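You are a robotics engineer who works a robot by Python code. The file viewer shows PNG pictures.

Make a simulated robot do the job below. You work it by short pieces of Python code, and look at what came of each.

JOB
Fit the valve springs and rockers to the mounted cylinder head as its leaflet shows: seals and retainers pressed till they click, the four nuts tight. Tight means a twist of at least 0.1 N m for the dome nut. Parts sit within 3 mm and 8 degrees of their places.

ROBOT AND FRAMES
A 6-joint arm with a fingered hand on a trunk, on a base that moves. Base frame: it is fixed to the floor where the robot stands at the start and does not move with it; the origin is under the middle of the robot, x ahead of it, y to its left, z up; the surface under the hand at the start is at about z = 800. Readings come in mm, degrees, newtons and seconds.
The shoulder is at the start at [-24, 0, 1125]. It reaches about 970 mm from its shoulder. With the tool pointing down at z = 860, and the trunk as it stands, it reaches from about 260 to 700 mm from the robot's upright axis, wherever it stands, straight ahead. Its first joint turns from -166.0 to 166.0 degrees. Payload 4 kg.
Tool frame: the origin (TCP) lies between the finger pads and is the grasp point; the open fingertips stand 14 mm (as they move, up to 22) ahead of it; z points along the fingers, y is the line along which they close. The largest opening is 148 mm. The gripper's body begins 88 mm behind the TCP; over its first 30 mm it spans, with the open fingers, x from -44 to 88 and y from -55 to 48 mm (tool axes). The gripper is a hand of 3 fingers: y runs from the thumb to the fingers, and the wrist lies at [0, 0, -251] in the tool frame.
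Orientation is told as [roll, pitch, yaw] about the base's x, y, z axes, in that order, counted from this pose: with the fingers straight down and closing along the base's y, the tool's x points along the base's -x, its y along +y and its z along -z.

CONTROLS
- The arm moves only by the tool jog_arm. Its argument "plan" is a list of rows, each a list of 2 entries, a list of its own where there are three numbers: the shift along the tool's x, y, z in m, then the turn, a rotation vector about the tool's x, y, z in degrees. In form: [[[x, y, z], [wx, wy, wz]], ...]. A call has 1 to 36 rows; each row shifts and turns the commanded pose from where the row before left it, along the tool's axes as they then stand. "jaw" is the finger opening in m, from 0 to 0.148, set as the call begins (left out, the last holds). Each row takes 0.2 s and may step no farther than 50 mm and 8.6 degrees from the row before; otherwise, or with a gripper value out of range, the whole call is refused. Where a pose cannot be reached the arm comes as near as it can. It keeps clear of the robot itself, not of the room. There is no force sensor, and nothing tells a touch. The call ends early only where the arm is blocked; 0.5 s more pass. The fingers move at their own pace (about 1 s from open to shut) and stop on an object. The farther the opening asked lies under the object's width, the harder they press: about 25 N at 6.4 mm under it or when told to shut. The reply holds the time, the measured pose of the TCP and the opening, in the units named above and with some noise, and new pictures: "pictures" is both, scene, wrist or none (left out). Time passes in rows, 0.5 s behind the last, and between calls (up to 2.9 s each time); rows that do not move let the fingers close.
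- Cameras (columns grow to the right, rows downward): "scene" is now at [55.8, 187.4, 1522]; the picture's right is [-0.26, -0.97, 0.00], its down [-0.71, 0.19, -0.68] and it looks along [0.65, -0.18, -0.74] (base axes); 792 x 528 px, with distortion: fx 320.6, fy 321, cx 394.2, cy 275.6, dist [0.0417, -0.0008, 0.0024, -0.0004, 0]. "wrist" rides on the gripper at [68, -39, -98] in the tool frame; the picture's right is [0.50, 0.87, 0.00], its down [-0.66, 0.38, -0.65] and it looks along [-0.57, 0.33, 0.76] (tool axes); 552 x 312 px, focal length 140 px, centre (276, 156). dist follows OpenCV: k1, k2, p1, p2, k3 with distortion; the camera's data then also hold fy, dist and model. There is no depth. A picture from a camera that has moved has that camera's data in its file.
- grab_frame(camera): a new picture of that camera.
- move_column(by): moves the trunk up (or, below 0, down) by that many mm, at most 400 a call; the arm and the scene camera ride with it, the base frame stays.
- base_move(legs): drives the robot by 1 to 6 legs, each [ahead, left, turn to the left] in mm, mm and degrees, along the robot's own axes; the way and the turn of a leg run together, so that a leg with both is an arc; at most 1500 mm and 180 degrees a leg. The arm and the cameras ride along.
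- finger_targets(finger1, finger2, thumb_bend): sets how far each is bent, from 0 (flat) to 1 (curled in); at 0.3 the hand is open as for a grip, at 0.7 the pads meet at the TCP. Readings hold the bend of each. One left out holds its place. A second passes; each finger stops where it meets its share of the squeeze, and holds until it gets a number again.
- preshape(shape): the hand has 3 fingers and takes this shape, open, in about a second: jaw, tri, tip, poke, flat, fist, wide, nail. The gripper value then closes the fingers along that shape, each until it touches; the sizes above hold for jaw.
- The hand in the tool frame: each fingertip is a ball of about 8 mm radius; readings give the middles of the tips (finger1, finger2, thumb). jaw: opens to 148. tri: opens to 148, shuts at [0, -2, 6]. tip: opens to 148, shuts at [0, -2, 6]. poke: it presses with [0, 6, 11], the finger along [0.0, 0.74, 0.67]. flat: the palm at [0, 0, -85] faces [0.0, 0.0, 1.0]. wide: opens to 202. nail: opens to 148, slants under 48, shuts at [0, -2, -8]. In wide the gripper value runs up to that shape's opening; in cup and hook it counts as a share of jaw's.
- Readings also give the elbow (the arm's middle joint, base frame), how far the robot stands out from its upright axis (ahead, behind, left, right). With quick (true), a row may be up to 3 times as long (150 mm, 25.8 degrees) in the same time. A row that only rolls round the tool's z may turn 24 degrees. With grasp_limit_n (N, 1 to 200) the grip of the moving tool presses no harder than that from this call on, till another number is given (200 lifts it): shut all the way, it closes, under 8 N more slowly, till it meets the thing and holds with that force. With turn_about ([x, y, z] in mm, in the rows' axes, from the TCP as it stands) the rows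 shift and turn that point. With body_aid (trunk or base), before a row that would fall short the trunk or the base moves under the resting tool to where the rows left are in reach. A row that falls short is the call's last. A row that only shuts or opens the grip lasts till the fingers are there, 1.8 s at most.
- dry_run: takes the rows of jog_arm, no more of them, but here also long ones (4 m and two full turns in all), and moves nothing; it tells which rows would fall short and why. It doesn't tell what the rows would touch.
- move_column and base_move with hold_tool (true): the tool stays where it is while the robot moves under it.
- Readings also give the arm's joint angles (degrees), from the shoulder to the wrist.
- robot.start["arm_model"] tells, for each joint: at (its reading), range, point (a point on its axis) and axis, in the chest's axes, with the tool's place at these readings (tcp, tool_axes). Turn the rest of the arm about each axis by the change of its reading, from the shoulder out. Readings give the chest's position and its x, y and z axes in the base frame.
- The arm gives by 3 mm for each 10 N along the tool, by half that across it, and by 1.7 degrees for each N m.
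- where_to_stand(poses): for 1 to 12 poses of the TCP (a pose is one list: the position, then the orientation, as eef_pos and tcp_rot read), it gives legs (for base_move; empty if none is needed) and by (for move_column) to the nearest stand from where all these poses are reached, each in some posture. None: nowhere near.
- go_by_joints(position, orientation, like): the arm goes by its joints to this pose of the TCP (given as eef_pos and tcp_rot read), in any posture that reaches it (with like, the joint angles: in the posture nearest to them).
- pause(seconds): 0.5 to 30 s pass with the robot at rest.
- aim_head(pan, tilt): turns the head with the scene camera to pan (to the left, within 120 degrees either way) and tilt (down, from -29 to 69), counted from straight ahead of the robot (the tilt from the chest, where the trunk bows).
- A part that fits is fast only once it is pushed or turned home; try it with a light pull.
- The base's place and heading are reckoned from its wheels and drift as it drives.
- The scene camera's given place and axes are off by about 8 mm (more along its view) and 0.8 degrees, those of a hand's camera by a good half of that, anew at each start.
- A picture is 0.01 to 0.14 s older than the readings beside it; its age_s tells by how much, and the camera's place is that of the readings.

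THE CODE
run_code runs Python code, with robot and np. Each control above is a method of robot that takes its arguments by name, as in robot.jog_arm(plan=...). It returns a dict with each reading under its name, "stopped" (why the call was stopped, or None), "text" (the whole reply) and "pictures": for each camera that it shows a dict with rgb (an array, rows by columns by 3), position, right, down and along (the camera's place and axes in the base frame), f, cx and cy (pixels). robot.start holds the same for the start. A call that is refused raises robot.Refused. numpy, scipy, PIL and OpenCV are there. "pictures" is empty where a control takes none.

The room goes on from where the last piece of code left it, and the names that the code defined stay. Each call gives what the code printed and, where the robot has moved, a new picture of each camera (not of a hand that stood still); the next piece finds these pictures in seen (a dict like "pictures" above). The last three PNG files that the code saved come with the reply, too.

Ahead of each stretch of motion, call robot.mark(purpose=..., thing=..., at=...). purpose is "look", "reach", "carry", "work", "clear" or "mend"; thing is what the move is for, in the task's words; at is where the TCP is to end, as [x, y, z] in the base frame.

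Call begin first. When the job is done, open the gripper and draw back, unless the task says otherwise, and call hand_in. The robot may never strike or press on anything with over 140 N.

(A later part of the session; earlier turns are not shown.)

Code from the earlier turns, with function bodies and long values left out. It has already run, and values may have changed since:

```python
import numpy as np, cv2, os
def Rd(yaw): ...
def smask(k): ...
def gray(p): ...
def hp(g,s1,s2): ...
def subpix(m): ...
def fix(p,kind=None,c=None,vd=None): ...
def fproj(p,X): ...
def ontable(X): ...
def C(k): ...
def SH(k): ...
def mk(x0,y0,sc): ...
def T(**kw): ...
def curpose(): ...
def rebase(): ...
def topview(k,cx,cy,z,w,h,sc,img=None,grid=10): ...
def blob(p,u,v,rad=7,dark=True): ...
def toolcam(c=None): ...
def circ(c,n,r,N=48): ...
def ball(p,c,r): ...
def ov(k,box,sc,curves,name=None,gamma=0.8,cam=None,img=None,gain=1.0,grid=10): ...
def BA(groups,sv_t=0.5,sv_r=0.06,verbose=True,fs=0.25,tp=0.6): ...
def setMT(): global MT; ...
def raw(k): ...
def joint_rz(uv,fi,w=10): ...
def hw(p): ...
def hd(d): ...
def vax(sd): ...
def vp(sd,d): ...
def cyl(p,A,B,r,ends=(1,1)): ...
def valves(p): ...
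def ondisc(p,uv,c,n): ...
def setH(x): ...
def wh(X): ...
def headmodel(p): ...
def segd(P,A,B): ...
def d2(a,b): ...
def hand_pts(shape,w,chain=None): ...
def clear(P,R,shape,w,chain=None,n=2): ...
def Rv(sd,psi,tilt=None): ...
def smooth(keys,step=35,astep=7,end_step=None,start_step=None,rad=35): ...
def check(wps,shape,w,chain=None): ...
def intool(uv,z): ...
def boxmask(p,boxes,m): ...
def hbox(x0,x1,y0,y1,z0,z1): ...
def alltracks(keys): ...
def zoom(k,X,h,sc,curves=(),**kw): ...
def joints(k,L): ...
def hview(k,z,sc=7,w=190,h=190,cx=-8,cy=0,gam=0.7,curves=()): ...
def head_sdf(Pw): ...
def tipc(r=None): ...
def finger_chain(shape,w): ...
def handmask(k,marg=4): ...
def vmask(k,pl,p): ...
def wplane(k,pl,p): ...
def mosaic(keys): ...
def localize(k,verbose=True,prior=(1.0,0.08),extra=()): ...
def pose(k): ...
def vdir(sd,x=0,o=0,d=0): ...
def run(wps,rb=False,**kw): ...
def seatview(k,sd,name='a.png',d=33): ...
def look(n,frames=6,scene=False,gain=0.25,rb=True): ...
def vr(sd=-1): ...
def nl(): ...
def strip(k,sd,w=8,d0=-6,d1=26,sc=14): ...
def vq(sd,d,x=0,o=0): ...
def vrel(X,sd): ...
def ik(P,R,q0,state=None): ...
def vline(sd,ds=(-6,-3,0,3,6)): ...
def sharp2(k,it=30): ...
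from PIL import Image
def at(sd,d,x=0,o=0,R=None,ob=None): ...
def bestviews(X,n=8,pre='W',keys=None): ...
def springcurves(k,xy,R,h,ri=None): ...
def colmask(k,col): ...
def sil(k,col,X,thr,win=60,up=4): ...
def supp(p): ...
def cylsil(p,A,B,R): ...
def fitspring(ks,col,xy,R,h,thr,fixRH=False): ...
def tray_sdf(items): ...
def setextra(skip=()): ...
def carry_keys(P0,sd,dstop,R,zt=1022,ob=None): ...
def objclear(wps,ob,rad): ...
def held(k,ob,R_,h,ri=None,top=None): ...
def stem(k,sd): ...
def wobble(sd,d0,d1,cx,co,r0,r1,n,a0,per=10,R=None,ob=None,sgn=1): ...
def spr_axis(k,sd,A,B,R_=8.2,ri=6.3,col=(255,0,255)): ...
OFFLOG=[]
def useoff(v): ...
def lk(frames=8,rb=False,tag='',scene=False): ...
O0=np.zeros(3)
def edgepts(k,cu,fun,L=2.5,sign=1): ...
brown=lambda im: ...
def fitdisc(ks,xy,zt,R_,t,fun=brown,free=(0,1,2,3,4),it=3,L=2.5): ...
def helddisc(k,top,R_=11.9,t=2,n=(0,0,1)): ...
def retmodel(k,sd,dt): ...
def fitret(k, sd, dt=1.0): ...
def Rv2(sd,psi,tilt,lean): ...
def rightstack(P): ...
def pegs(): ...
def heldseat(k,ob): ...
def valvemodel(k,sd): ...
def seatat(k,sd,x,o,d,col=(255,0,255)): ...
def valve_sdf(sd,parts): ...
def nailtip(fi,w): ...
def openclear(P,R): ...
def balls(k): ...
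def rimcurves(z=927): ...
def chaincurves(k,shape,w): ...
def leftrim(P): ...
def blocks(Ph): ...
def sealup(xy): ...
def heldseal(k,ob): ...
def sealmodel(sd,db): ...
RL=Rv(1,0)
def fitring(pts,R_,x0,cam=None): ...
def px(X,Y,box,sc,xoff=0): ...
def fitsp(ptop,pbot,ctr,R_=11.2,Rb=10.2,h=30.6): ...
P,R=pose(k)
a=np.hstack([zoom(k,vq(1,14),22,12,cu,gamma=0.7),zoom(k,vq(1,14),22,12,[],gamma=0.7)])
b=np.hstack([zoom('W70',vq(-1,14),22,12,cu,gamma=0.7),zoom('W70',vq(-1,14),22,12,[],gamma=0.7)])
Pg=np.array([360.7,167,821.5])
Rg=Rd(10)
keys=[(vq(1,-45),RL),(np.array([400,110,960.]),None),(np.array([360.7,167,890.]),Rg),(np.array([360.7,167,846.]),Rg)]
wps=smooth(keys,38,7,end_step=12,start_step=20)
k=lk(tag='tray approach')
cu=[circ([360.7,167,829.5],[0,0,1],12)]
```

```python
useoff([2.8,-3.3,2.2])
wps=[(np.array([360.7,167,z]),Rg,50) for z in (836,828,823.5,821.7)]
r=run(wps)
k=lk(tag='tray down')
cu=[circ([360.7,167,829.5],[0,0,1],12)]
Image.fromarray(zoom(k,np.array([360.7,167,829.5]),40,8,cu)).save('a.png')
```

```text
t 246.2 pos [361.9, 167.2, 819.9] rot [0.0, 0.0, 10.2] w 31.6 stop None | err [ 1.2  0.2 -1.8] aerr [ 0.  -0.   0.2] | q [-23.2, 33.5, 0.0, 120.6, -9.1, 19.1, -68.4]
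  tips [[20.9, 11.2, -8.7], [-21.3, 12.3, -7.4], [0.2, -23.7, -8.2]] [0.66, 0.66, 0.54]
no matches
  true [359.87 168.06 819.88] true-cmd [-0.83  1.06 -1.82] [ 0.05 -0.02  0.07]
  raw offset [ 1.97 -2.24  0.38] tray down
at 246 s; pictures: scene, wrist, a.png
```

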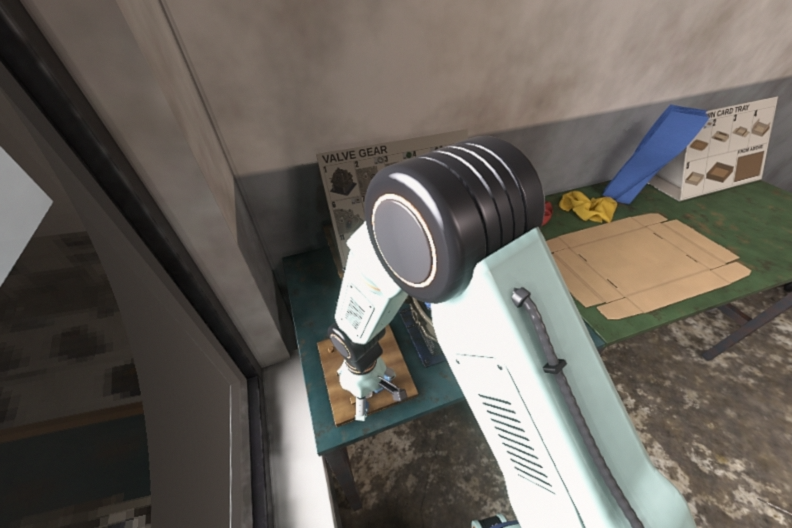

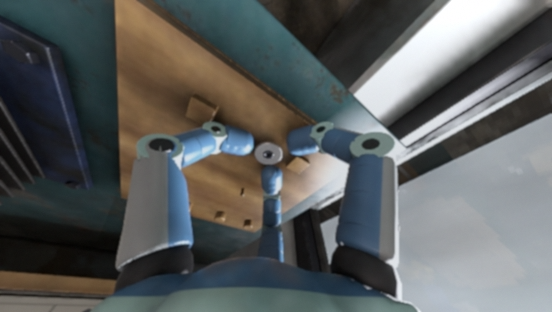

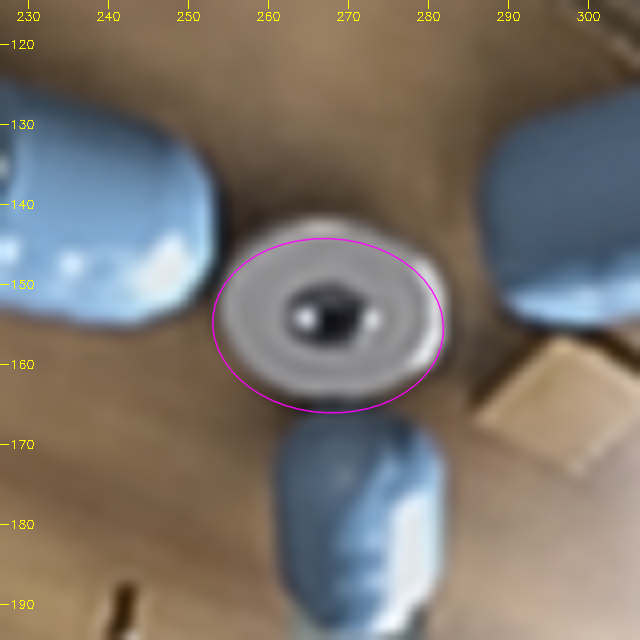

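```python
print(intool((267.9,153.3),-7.7))
wps=[(np.array([360.7,167,822.3]),Rg,50)]
r=run(wps,hold=5,jaw=0.0,grasp_limit_n=5)
print(r['text'][:600])
robot.mark(purpose='carry',thing='spring retainer',at=[float(v) for v in vq(1,8)])
wps=[(np.array([360.7,167,z]),Rg,50) for z in (828,838)]
r=run(wps)
k=look(nl(),8,scene=False,rb=False)
P,R=pose(k)
Image.fromarray(np.hstack([zoom(k,P+R@[0,0,-8],30,12,helddisc(k,[0.2,0,-8.0])),zoom('W73',pose('W73')[0]+pose('W73')[1]@[0,0,-8],30,12,helddisc('W73',[0.2,0,-8.0]))])).save('a.png')
```

```text
[ 0.6  -1.58 -7.7 ]
t 248.0 pos [360.8, 167.9, 820.8] rot [0.0, 0.0, 10.2] w 20.4 stop None | err [ 0.1  0.9 -1.5] aerr [ 0.  -0.   0.2] | q [-23.2, 33.4, 0.0, 120.6, -9.1, 19.2, -68.5]
  tips [[15.6, 9.1, -8.8], [-14.5, 7.6, -9.0], [0.4, -18.4, -8.7]] [0.7, 0.71, 0.58]
time_s: 248.0
eef_pos: [360.8, 167.9, 820.8]
tcp_rot: [0.0, 0.0, 10.2]
grip_width: 20.4
shape: nail
bend: [0.7, 0.71, 0.58]
fingertips: [[15.6, 9.1, -8.8], [-14.5, 7.6, -9.0], [0.4, -18.4, -8.7]]
joint angles: [-23.2, 33.4, 0.0, 120.6, -9.1, 19.2, -68.5]
elbow: [232.9, 93.9, 1388.5]
joints allow a turn about the tool's z of: [240.0, -100.0]
trunk travel left (down, up): [-275.0, 42.0]
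robot x, y, heading: [-0.5, 4.7, 0.1]
stands out: [421.0, 278.0, 352.0, 260.0]
chest position: [-54.2, 0.4, 1129.9]
chest axes: [[0.9912, 0.0, -0.1322], [0.0, 1.0, 0.0], [0.1322, 0.0, 0.9912]]
head pan, tilt: [-1
t 248.8 pos [362.0, 167.1, 837.5] rot [0.0, -0.1, 10.2] w 20.4 stop None | err [ 1.3  0.1 -0.5] aerr [ 0.02 -0.1   0.2 ] | q [-23.4, 31.0, 0.0, 121.0, -8.3, 21.1, -69.1]
  tips [[15.6, 9.1, -8.8], [-14.5, 7.6, -9.0], [0.4, -18.4, -8.7]] [0.7, 0.71, 0.58]
no matches
  true [360.22 166.89 837.76] true-cmd [-0.48 -0.11 -0.24] [0.07 0.02 0.16]
at 249 s; pictures: scene, wrist, a.png
```

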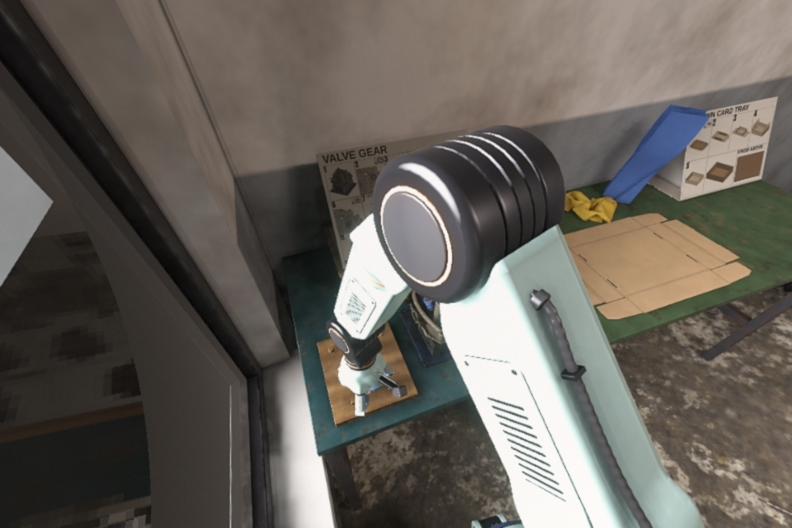

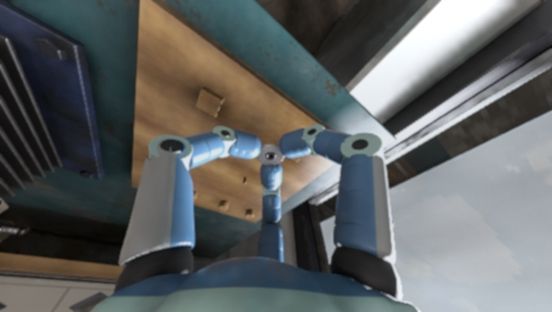

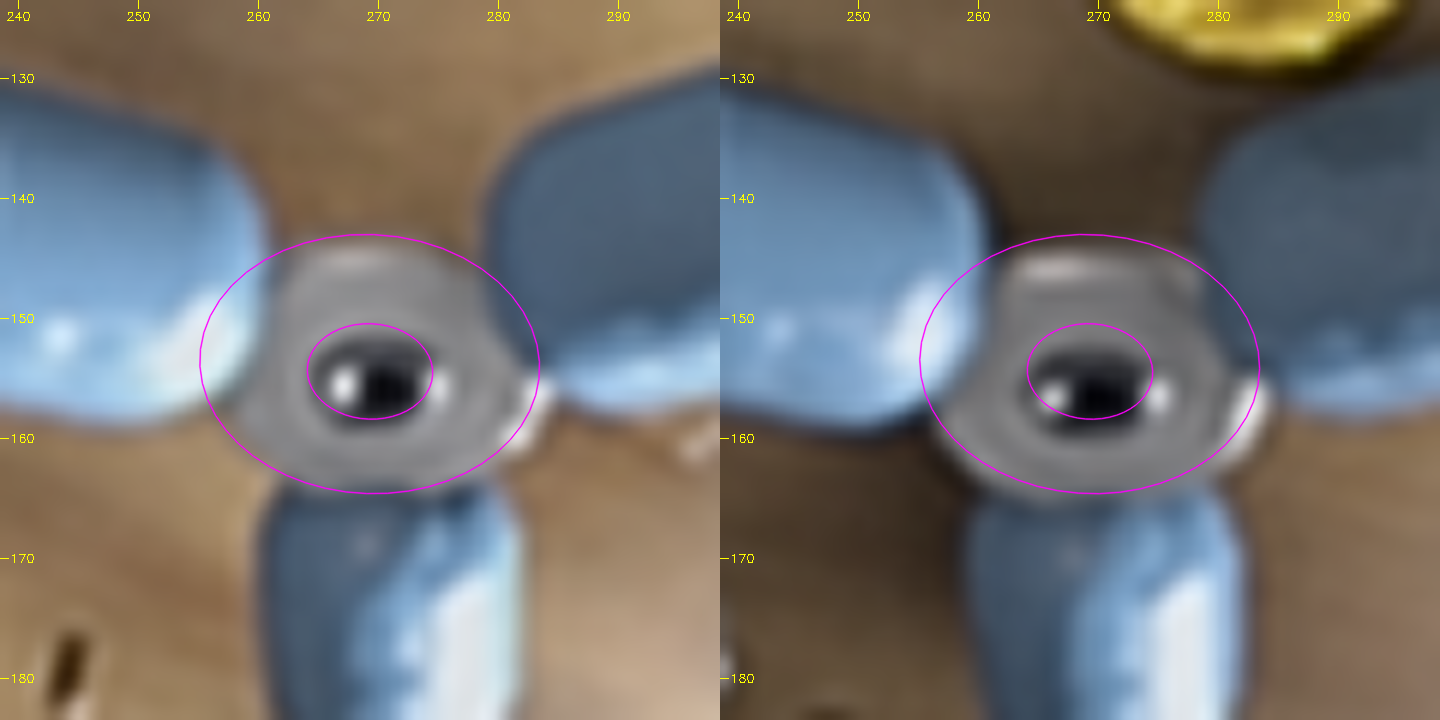

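```python
print(intool((270.1,155.2),-8.7))
obj=np.array([0.5,0.3,-0.5])
useoff([1.8,-3.6,2.4])
A=at(1,-5,0,0,RL)[0]; B=at(1,-40,0,0,RL)[0]
keys=[(np.array([362,165,900.]),None),(np.array([420,80,990.]),None),(B,RL),(A,RL)]
wps=smooth(keys,40,7,end_step=8,start_step=20); check(wps,'nail',20)
r=run(wps)
k=lk(tag='L approach')
P,R=pose(k); print('TCP',vrel(P,1),'bottom',vrel(P+R@obj,1))
Image.fromarray(np.hstack([zoom(k,P+R@[0,0,0],30,12,helddisc(k,[0.5,0.3,-8.7])+stem(k,1)),zoom(k,P+R@[0,0,0],30,12,[])])).save('a.png')
```

```text
[ 0.42  0.63 -8.7 ]
rows 11 min clear (14.3, 'tower', 'f1l2') at row 10
t 251.5 pos [489.7, -10.6, 954.2] rot [-24.7, -0.2, 4.8] w 20.1 stop None | err [ 1.72  1.18 -2.57] aerr [ 0.12 -0.19 -0.02] | q [-10.9, 28.1, 0.0, 101.3, -34.4, 51.2, -60.2]
  tips [[16.3, 8.2, -8.8], [-14.5, 7.6, -9.0], [0.4, -18.4, -8.7]] [0.7, 0.71, 0.58]
  loc W136 [ 0.11 -0.1  -0.24  0.02 -0.01  0.06] n {'rim': 1, 'table': 18, 'leaf': 20} med 0.14 sd [0.24 0.29 0.34]
  true [488.15 -10.63 955.39] true-cmd [ 0.17  1.14 -1.38] [-0.01 -0.16  0.08]
  raw offset [ 1.97 -2.46  1.02] L approach
TCP [ 0.77  1.3  -3.72] bottom [ 0.26  1.6  -4.22]
at 251 s; pictures: scene, wrist, a.png
```

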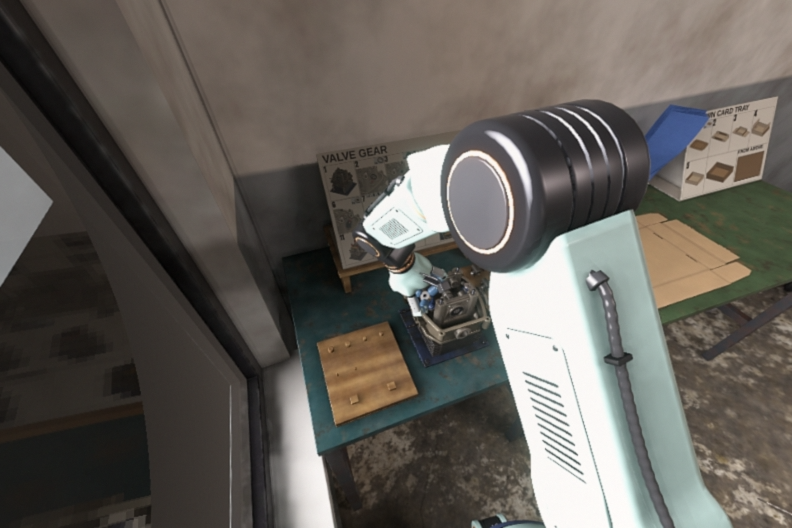

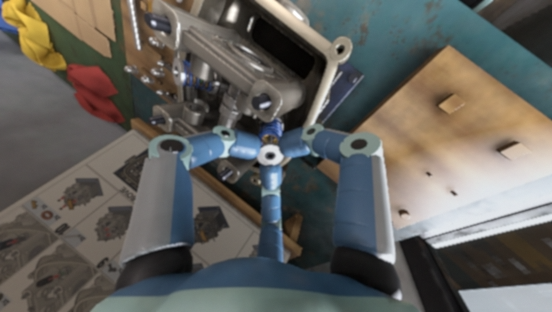

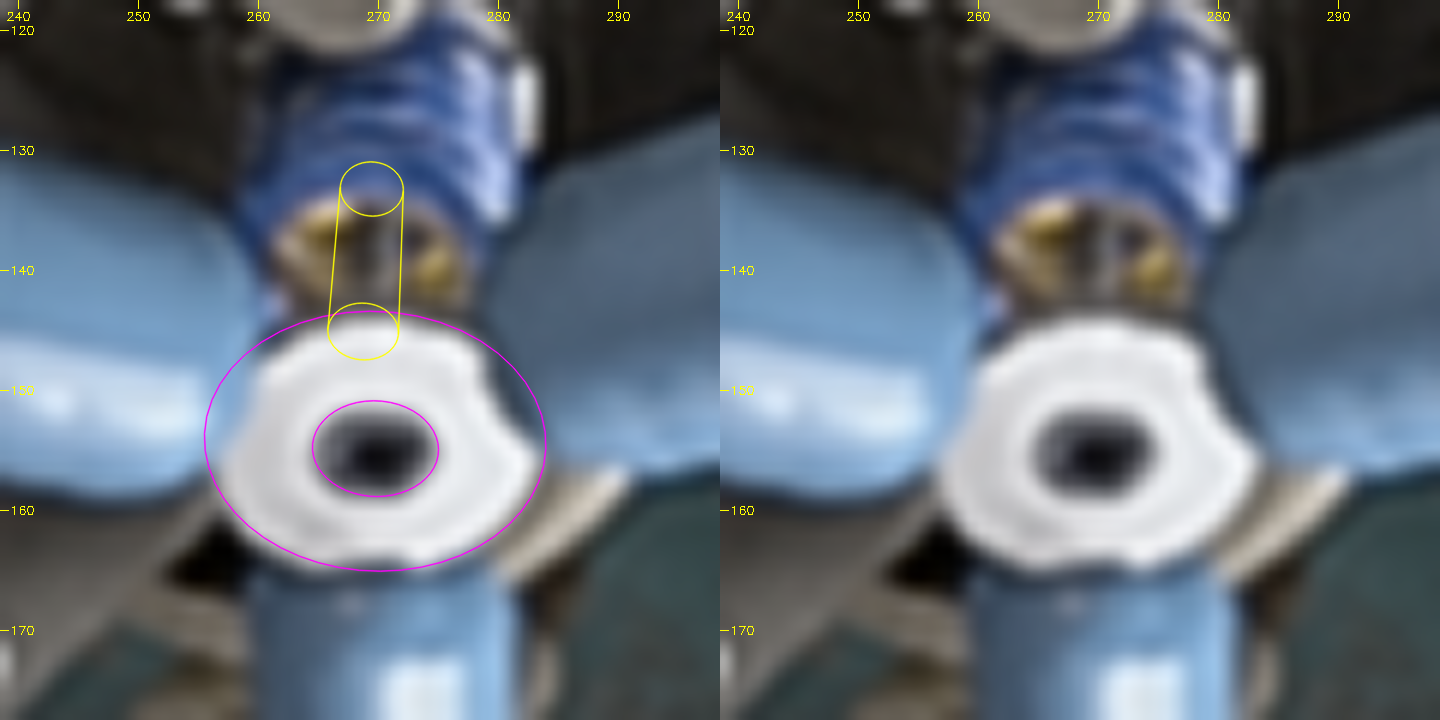

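```python
obj=np.array([0.3,0.3,-0.5]); useoff(OFFLOG[-1][3])
r=run([at(1,-3,0,-0.3,RL),at(1,-0.8,0,-0.4,RL)])
k=lk(tag='L near')
P,R=pose(k); print('TCP',vrel(P,1),'bottom',vrel(P+R@obj,1))
Image.fromarray(np.hstack([zoom(k,P+R@[0,0,0],30,12,helddisc(k,[0.3,0.3,-8.7])+stem(k,1)),zoom(k,P+R@[0,0,0],30,12,[])])).save('a.png')
```

```text
t 252.0 pos [487.5, -14.8, 953.6] rot [-24.7, -0.2, 4.8] w 20.1 stop None | err [-0.46 -0.89  0.48] aerr [ 0.12 -0.19 -0.02] | q [-10.4, 28.0, 0.0, 101.8, -34.6, 50.6, -60.3]
  tips [[16.3, 8.2, -8.8], [-14.5, 7.6, -9.0], [0.4, -18.4, -8.7]] [0.7, 0.71, 0.58]
  loc W137 [-0.74  0.41  0.41 -0.02  0.05  0.13] n {'rim': 1, 'table': 17, 'leaf': 19} med 0.12 sd [0.23 0.26 0.33]
  true [487.25 -13.4  954.1 ] true-cmd [-0.71  0.51  0.98] [ 0.03 -0.3   0.12]
  raw offset [ 1.26 -1.94  2.  ] L near
TCP [-0.36 -0.59 -1.43] bottom [-0.67 -0.29 -1.93]
at 252 s; pictures: scene, wrist, a.png
```

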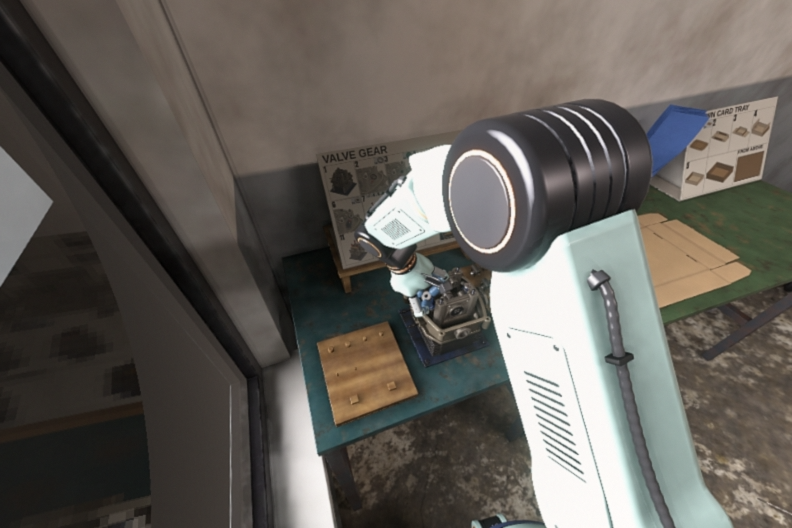

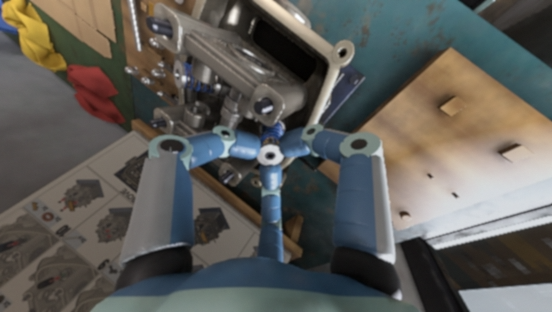

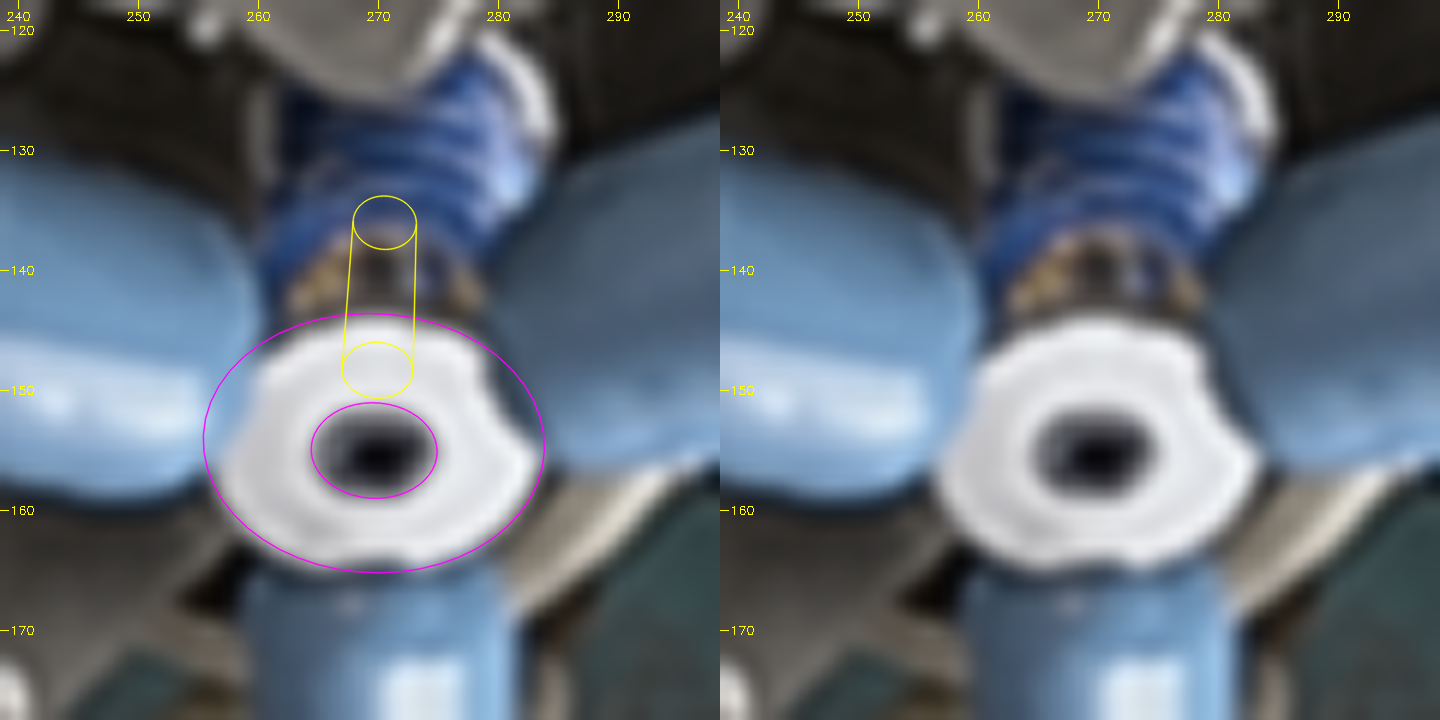

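```python
useoff(OFFLOG[-1][3])
r=run([at(1,d,x,o,RL) for d,x,o in [(-1,0.1,-0.2),(0.2,0.1,-0.2),(1.4,0.1,-0.2),(2.6,0.0,-0.2),(3.8,0,-0.2)]])
k=lk(tag='L near')
P,R=pose(k); print('TCP',vrel(P,1),'bottom',vrel(P+R@obj,1))
Image.fromarray(np.hstack([zoom(k,P+R@[0,0,0],30,12,helddisc(k,[0.3,0.3,-8.7])+stem(k,1)),zoom(k,P+R@[0,0,0],30,12,[])])).save('a.png')
```

```text
t 253.4 pos [489.2, -17.0, 948.4] rot [-24.7, -0.2, 4.8] w 20.4 stop None | err [ 1.1  -1.35 -0.46] aerr [ 0.12 -0.19 -0.02] | q [-10.1, 28.6, 0.0, 101.6, -34.8, 50.2, -60.2]
  tips [[16.3, 8.2, -8.8], [-14.5, 7.6, -9.0], [-0.5, -17.5, -7.2]] [0.7, 0.71, 0.58]
  loc W138 [ 0.05  0.45  0.13  0.02 -0.    0.1 ] n {'rim': 1, 'table': 15, 'leaf': 19} med 0.14 sd [0.24 0.27 0.35]
  true [488.59 -15.87 949.33] true-cmd [ 0.49 -0.22  0.47] [-0.01 -0.22  0.1 ]
  raw offset [ 1.75 -2.16  2.47] L near
TCP [ 0.77 -0.93  3.98] bottom [ 0.47 -0.63  3.48]
at 253 s; pictures: scene, wrist, a.png
```

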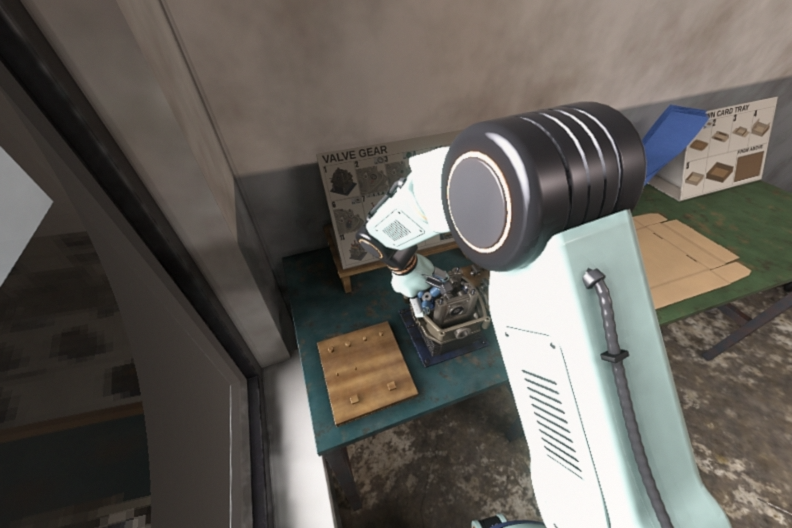

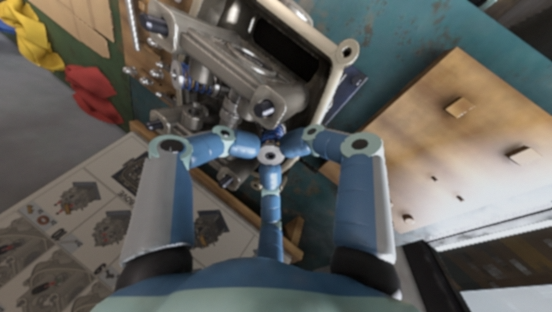

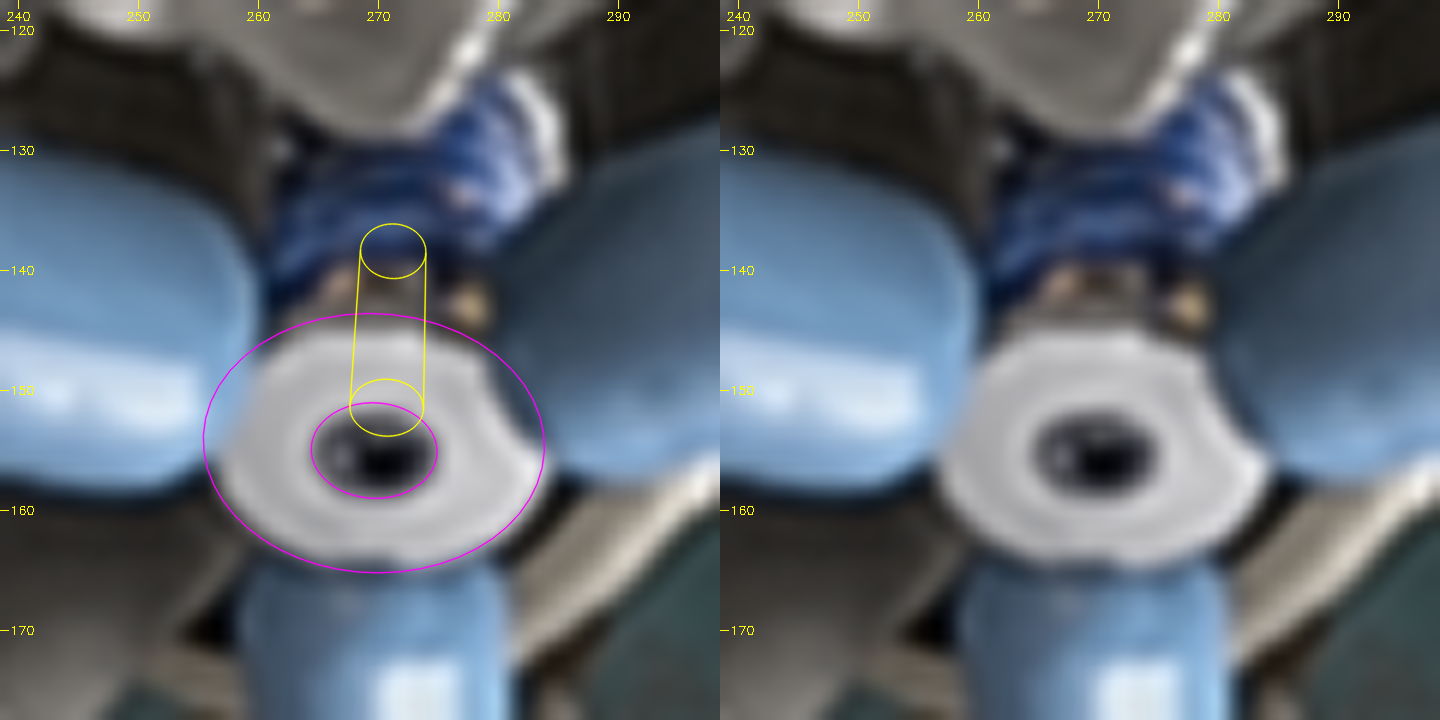

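```python
useoff(OFFLOG[-1][3])
r=run([at(1,d,x,o,RL) for d,x,o in [(4.3,0.1,-0.1),(5.5,0.0,0.1),(6.8,0.0,0.1),(8.2,0,0.1)]])
k=lk(tag='L near')
P,R=pose(k); print('TCP',vrel(P,1),'bottom',vrel(P+R@obj,1))
Image.fromarray(np.hstack([zoom(k,P+R@[0,0,0],30,12,helddisc(k,[0.3,0.3,-8.7])+stem(k,1)),zoom(k,P+R@[0,0,0],30,12,[])])).save('a.png')
```

```text
t 254.7 pos [489.0, -18.2, 943.2] rot [-24.7, -0.2, 4.8] w 20.6 stop None | err [ 0.77 -0.98 -1.54] aerr [ 0.12 -0.19 -0.02] | q [-10.0, 28.9, 0.0, 102.0, -35.2, 49.5, -59.7]
  tips [[16.3, 8.2, -8.8], [-14.8, 6.8, -9.4], [-0.1, -18.7, -8.1]] [0.71, 0.71, 0.57]
  loc W139 [ 0.38  0.55 -1.75  0.01  0.08  0.07] n {'rim': 1, 'table': 14, 'leaf': 18} med 0.12 sd [0.21 0.22 0.34]
  true [487.52 -17.25 944.11] true-cmd [-0.72 -0.03 -0.63] [ 0.03 -0.27  0.13]
  raw offset [ 1.04 -2.19  1.84] L near
TCP [-0.42  0.09  9.26] bottom [-0.72  0.39  8.76]
at 255 s; pictures: scene, wrist, a.png
```

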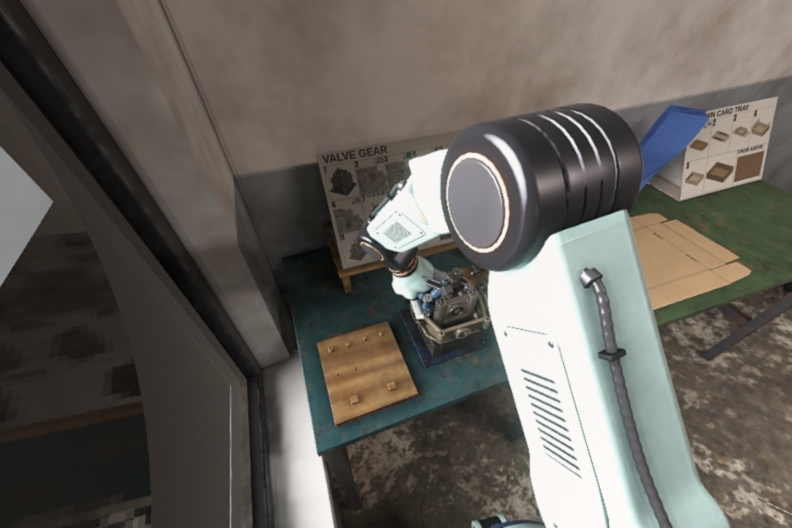

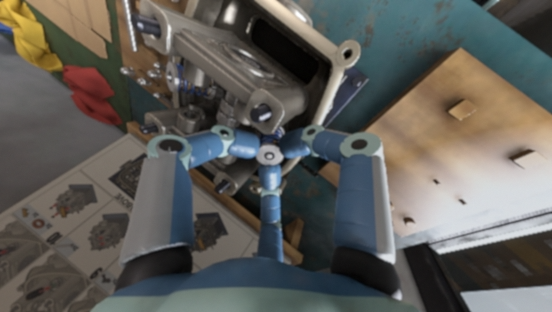

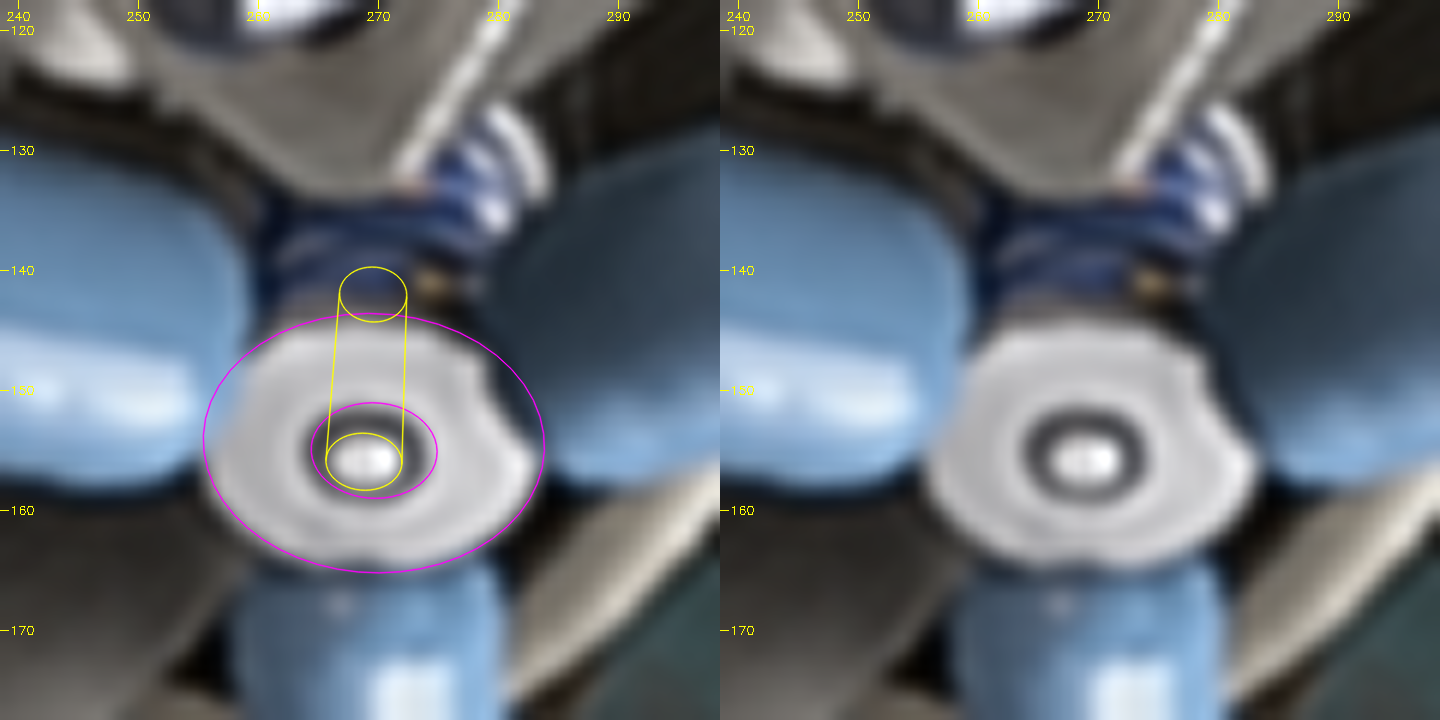

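```python
useoff(OFFLOG[-1][3])
robot.mark(purpose='work',thing='spring retainer',at=[float(v) for v in vq(1,3)])
r=run([at(1,9.2,0,0,RL,O0)]*2+[at(1,d,0,0,RL,O0) for d in (4,-5)],jaw=0.029,grasp_limit_n=200)
r=run([at(1,-5,0,0,RL,O0)],hold=2,jaw=0.009)
k=lk(tag='L up')
P,R=pose(k); print('TCP',vrel(P,1))
Image.fromarray(np.hstack([zoom(k,vq(1,0),30,12,retmodel(k,1,1.0)),zoom(k,vq(1,0),30,12,[])])).save('a.png')
for kk in ['W77','W78','W79','W80','W81','W82']: print(kk,vrel(pose(kk)[0],-1),[o[3] for o in OFFLOG if o[0]==kk])
```

```text
t 256.6 pos [487.4, -12.8, 955.4] rot [-24.7, -0.2, 4.8] w 28.7 stop None | err [-0.04 -1.46 -1.69] aerr [ 0.12 -0.19 -0.02] | q [-10.6, 27.7, 0.0, 101.7, -34.5, 51.0, -60.3]
  tips [[20.5, 11.1, -7.8], [-18.9, 10.9, -8.6], [-0.6, -22.2, -7.3]] [0.67, 0.68, 0.55]
t 257.9 pos [486.9, -12.9, 955.7] rot [-24.7, -0.2, 4.8] w 8.3 stop None | err [-0.54 -1.56 -1.39] aerr [ 0.12 -0.19 -0.02] | q [-10.6, 27.6, 0.0, 101.7, -34.4, 51.0, -60.4]
  tips [[9.2, 4.2, -9.0], [-9.5, 4.9, -8.8], [-0.4, -11.8, -9.5]] [0.74, 0.74, 0.61]
  loc W140 [-1.   -0.11  0.15 -0.07  0.03  0.1 ] n {'rim': 1, 'table': 11, 'leaf': 25} med 0.12 sd [0.25 0.26 0.34]
  true [486.9  -12.42 956.89] true-cmd [-0.54 -1.08 -0.2 ] [ 0.02 -0.25  0.14]
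  raw offset [ 0.49 -3.28  1.64] L up
TCP [-0.63 -0.85 -4.38]
W77 [-0.16 -0.03 12.85] [array([ 0.65, -3.72,  5.04])]
W78 [ 0.47  0.06 -6.02] [array([ 1.13, -2.79,  1.78])]
W79 [-0.17 -0.38  3.45] [array([ 1.01, -5.37,  8.35])]
W80 [-0.08 -0.15  3.16] [array([ 1.16, -7.39, 12.68])]
W81 [ 0.98 -0.88 11.61] [array([ 1.84, -1.61,  1.6 ])]
W82 [ 0.54 -0.74  3.11] [array([ 2.05, -0.96,  1.34])]
at 258 s; pictures: scene, wrist, a.png
```

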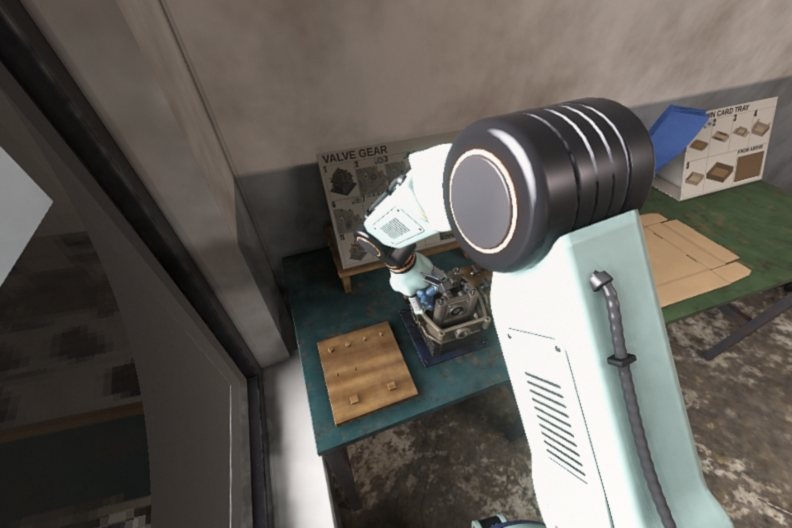

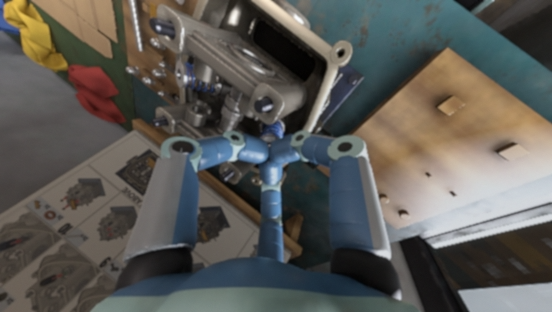

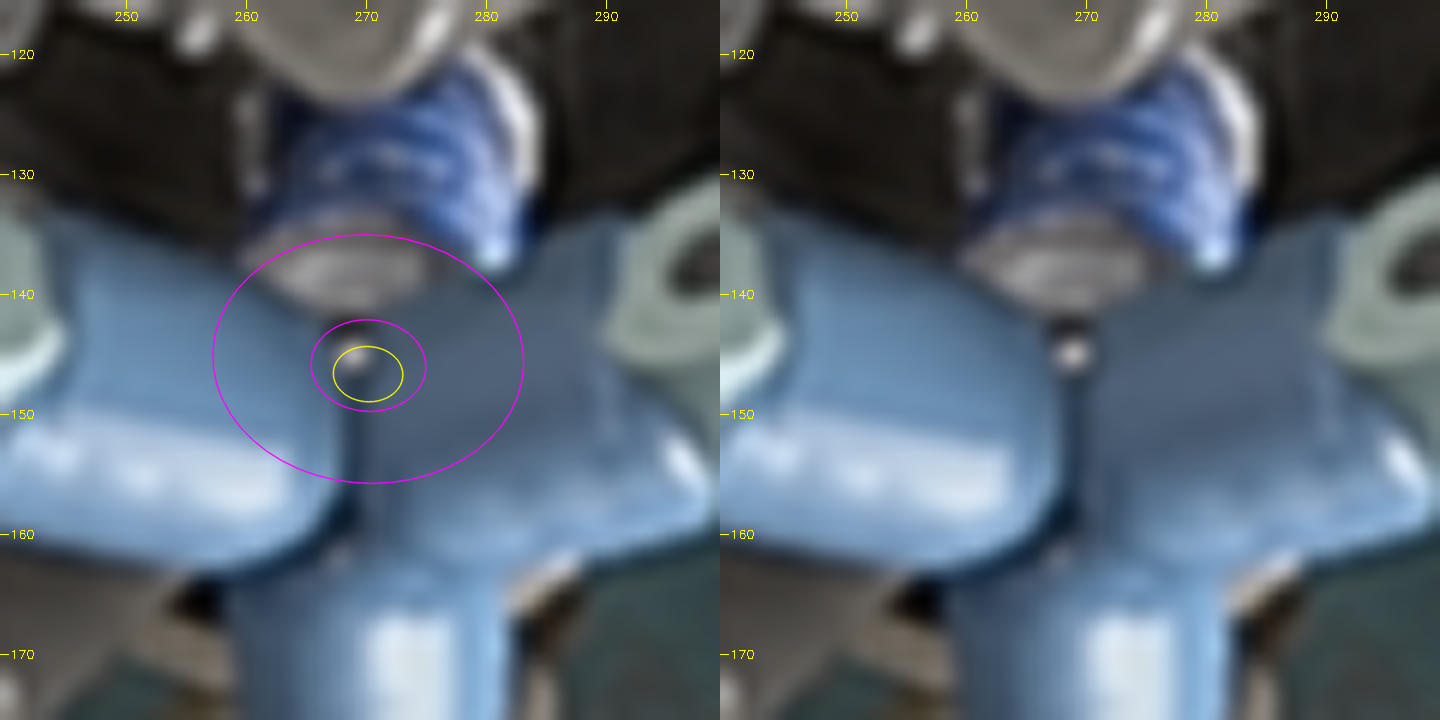

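```python
useoff([0.9,-2.8,1.9])
r=run([at(1,d,0,0.2,RL,O0) for d in (-1,2,5,8,11,13.5)],hold=1)
k=lk(tag='L press')
P,R=pose(k); print('TCP',vrel(P,1))
Image.fromarray(np.hstack([zoom(k,vq(1,0),30,12,retmodel(k,1,2.6)),zoom('W80',vq(-1,0),30,12,retmodel('W80',-1,2.6))])).save('a.png')
```

```text
t 259.8 pos [489.7, -14.9, 946.0] rot [-24.9, -0.4, 4.9] w 10.5 stop None | err [1.63 3.99 5.78] aerr [-0.06 -0.41  0.08] | q [-10.2, 28.9, 0.0, 101.6, -35.1, 49.8, -59.8]
  tips [[8.1, 4.9, -11.9], [-4.8, 4.3, -12.6], [-0.1, -10.1, -11.5]] [0.75, 0.77, 0.61]
  loc W141 [-0.32 -0.35 -0.24  0.    0.06  0.07] n {'rim': 1, 'table': 8, 'leaf': 24} med 0.14 sd [0.23 0.25 0.38]
  true [488.75 -15.07 946.58] true-cmd [0.68 3.82 6.36] [-0.09 -0.4   0.12]
  raw offset [1.58 1.02 8.26] L press
TCP [1.   0.94 6.15]
at 260 s; pictures: scene, wrist, a.png
```

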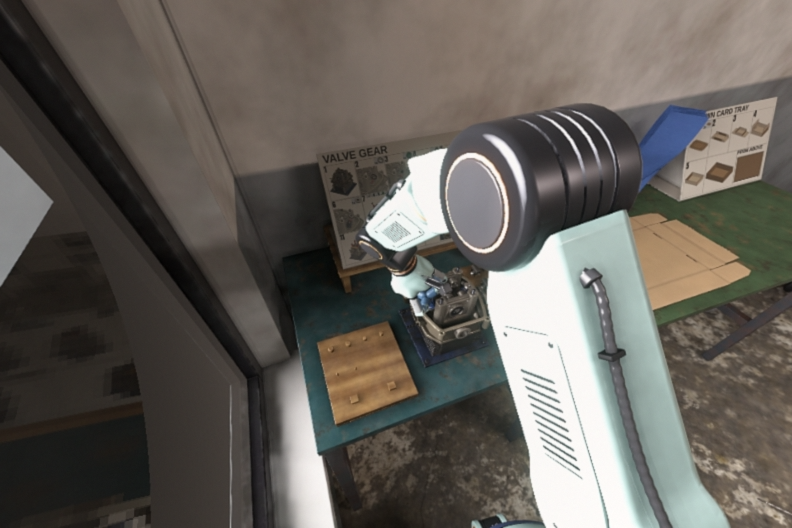

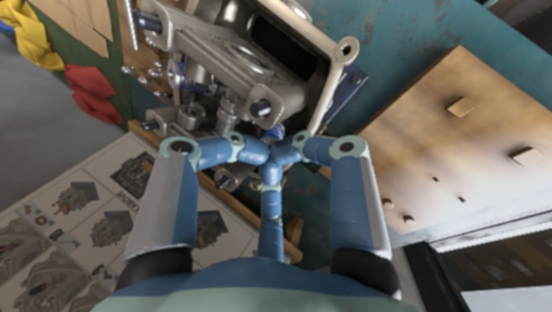

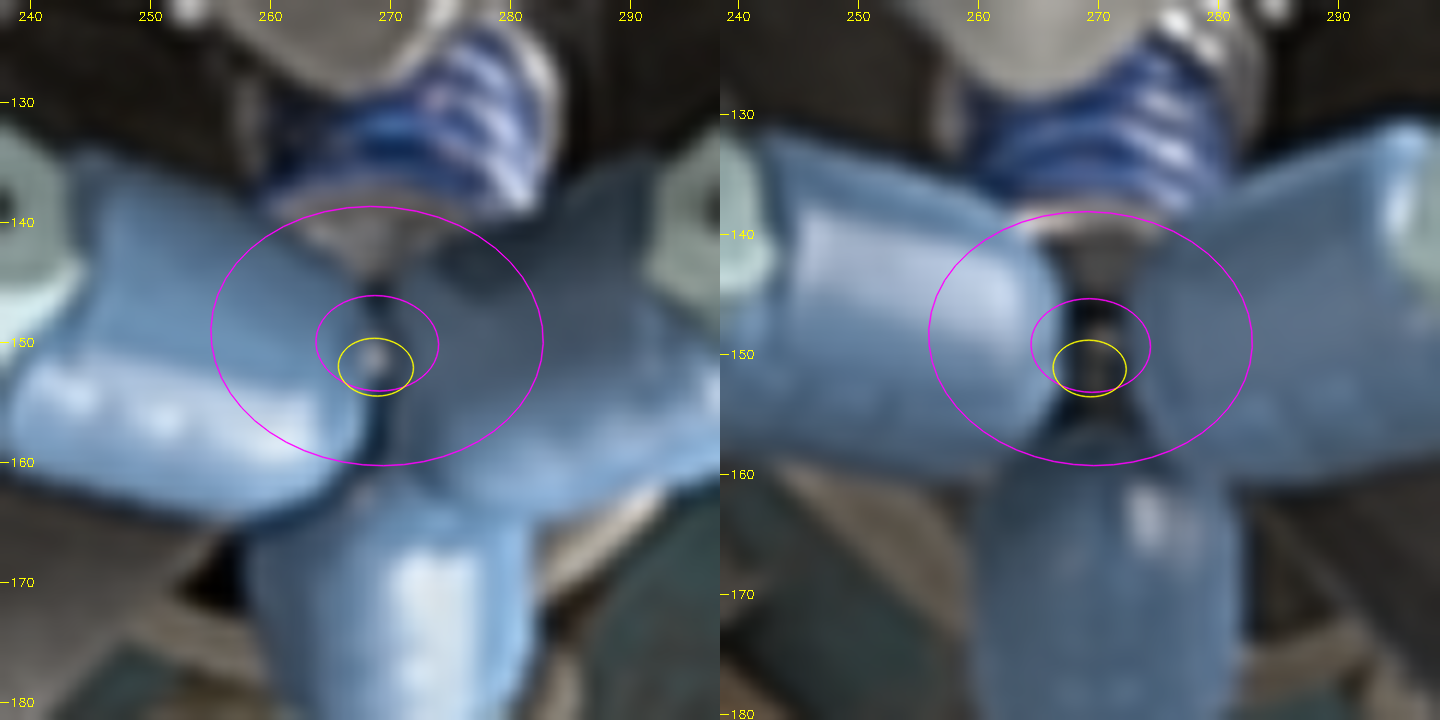

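```python
r=run([at(1,d,0,0,RL,O0) for d in (8,2,-3)])
r=run([at(1,-3,0,0,RL,O0)]*2+[at(1,d,0,0,RL,O0) for d in (2,7,11.5)],jaw=0.030)
k=lk(tag='L near'); k1=k
P,R=pose(k); print('TCP',vrel(P,1))
Image.fromarray(np.hstack([zoom(k,vq(1,0),30,12,retmodel(k,1,2.6)),zoom('W81',vq(-1,0),30,12,retmodel('W81',-1,2.6))])).save('a.png')
```

```text
t 260.9 pos [489.4, -12.5, 955.8] rot [-24.7, -0.3, 4.9] w 8.2 stop None | err [ 1.89 -0.33  0.52] aerr [ 0.13 -0.29  0.08] | q [-10.7, 28.0, 0.0, 101.2, -34.4, 51.2, -60.4]
  tips [[10.1, 5.9, -8.2], [-10.3, 6.2, -7.9], [0.1, -11.9, -8.6]] [0.73, 0.73, 0.61]
t 262.6 pos [488.8, -18.9, 940.8] rot [-24.7, -0.2, 4.9] w 29.5 stop None | err [ 0.78 -0.66 -1.32] aerr [ 0.12 -0.19  0.08] | q [-10.0, 29.2, 0.0, 102.0, -35.4, 49.3, -59.6]
  tips [[19.7, 11.3, -8.3], [-20.0, 10.6, -8.4], [-0.1, -23.5, -8.0]] [0.67, 0.67, 0.55]
  loc W142 [-1.14  1.08  0.1   0.02  0.03  0.07] n {'rim': 1, 'table': 15, 'leaf': 15} med 0.13 sd [0.22 0.24 0.36]
  true [488.42 -17.52 942.25] true-cmd [0.4  0.71 0.13] [-0.01 -0.17  0.11]
  raw offset [ 1.3  -2.09  2.03] L near
TCP [ 0.46  0.56 11.1 ]
at 263 s; pictures: scene, wrist, a.png
```

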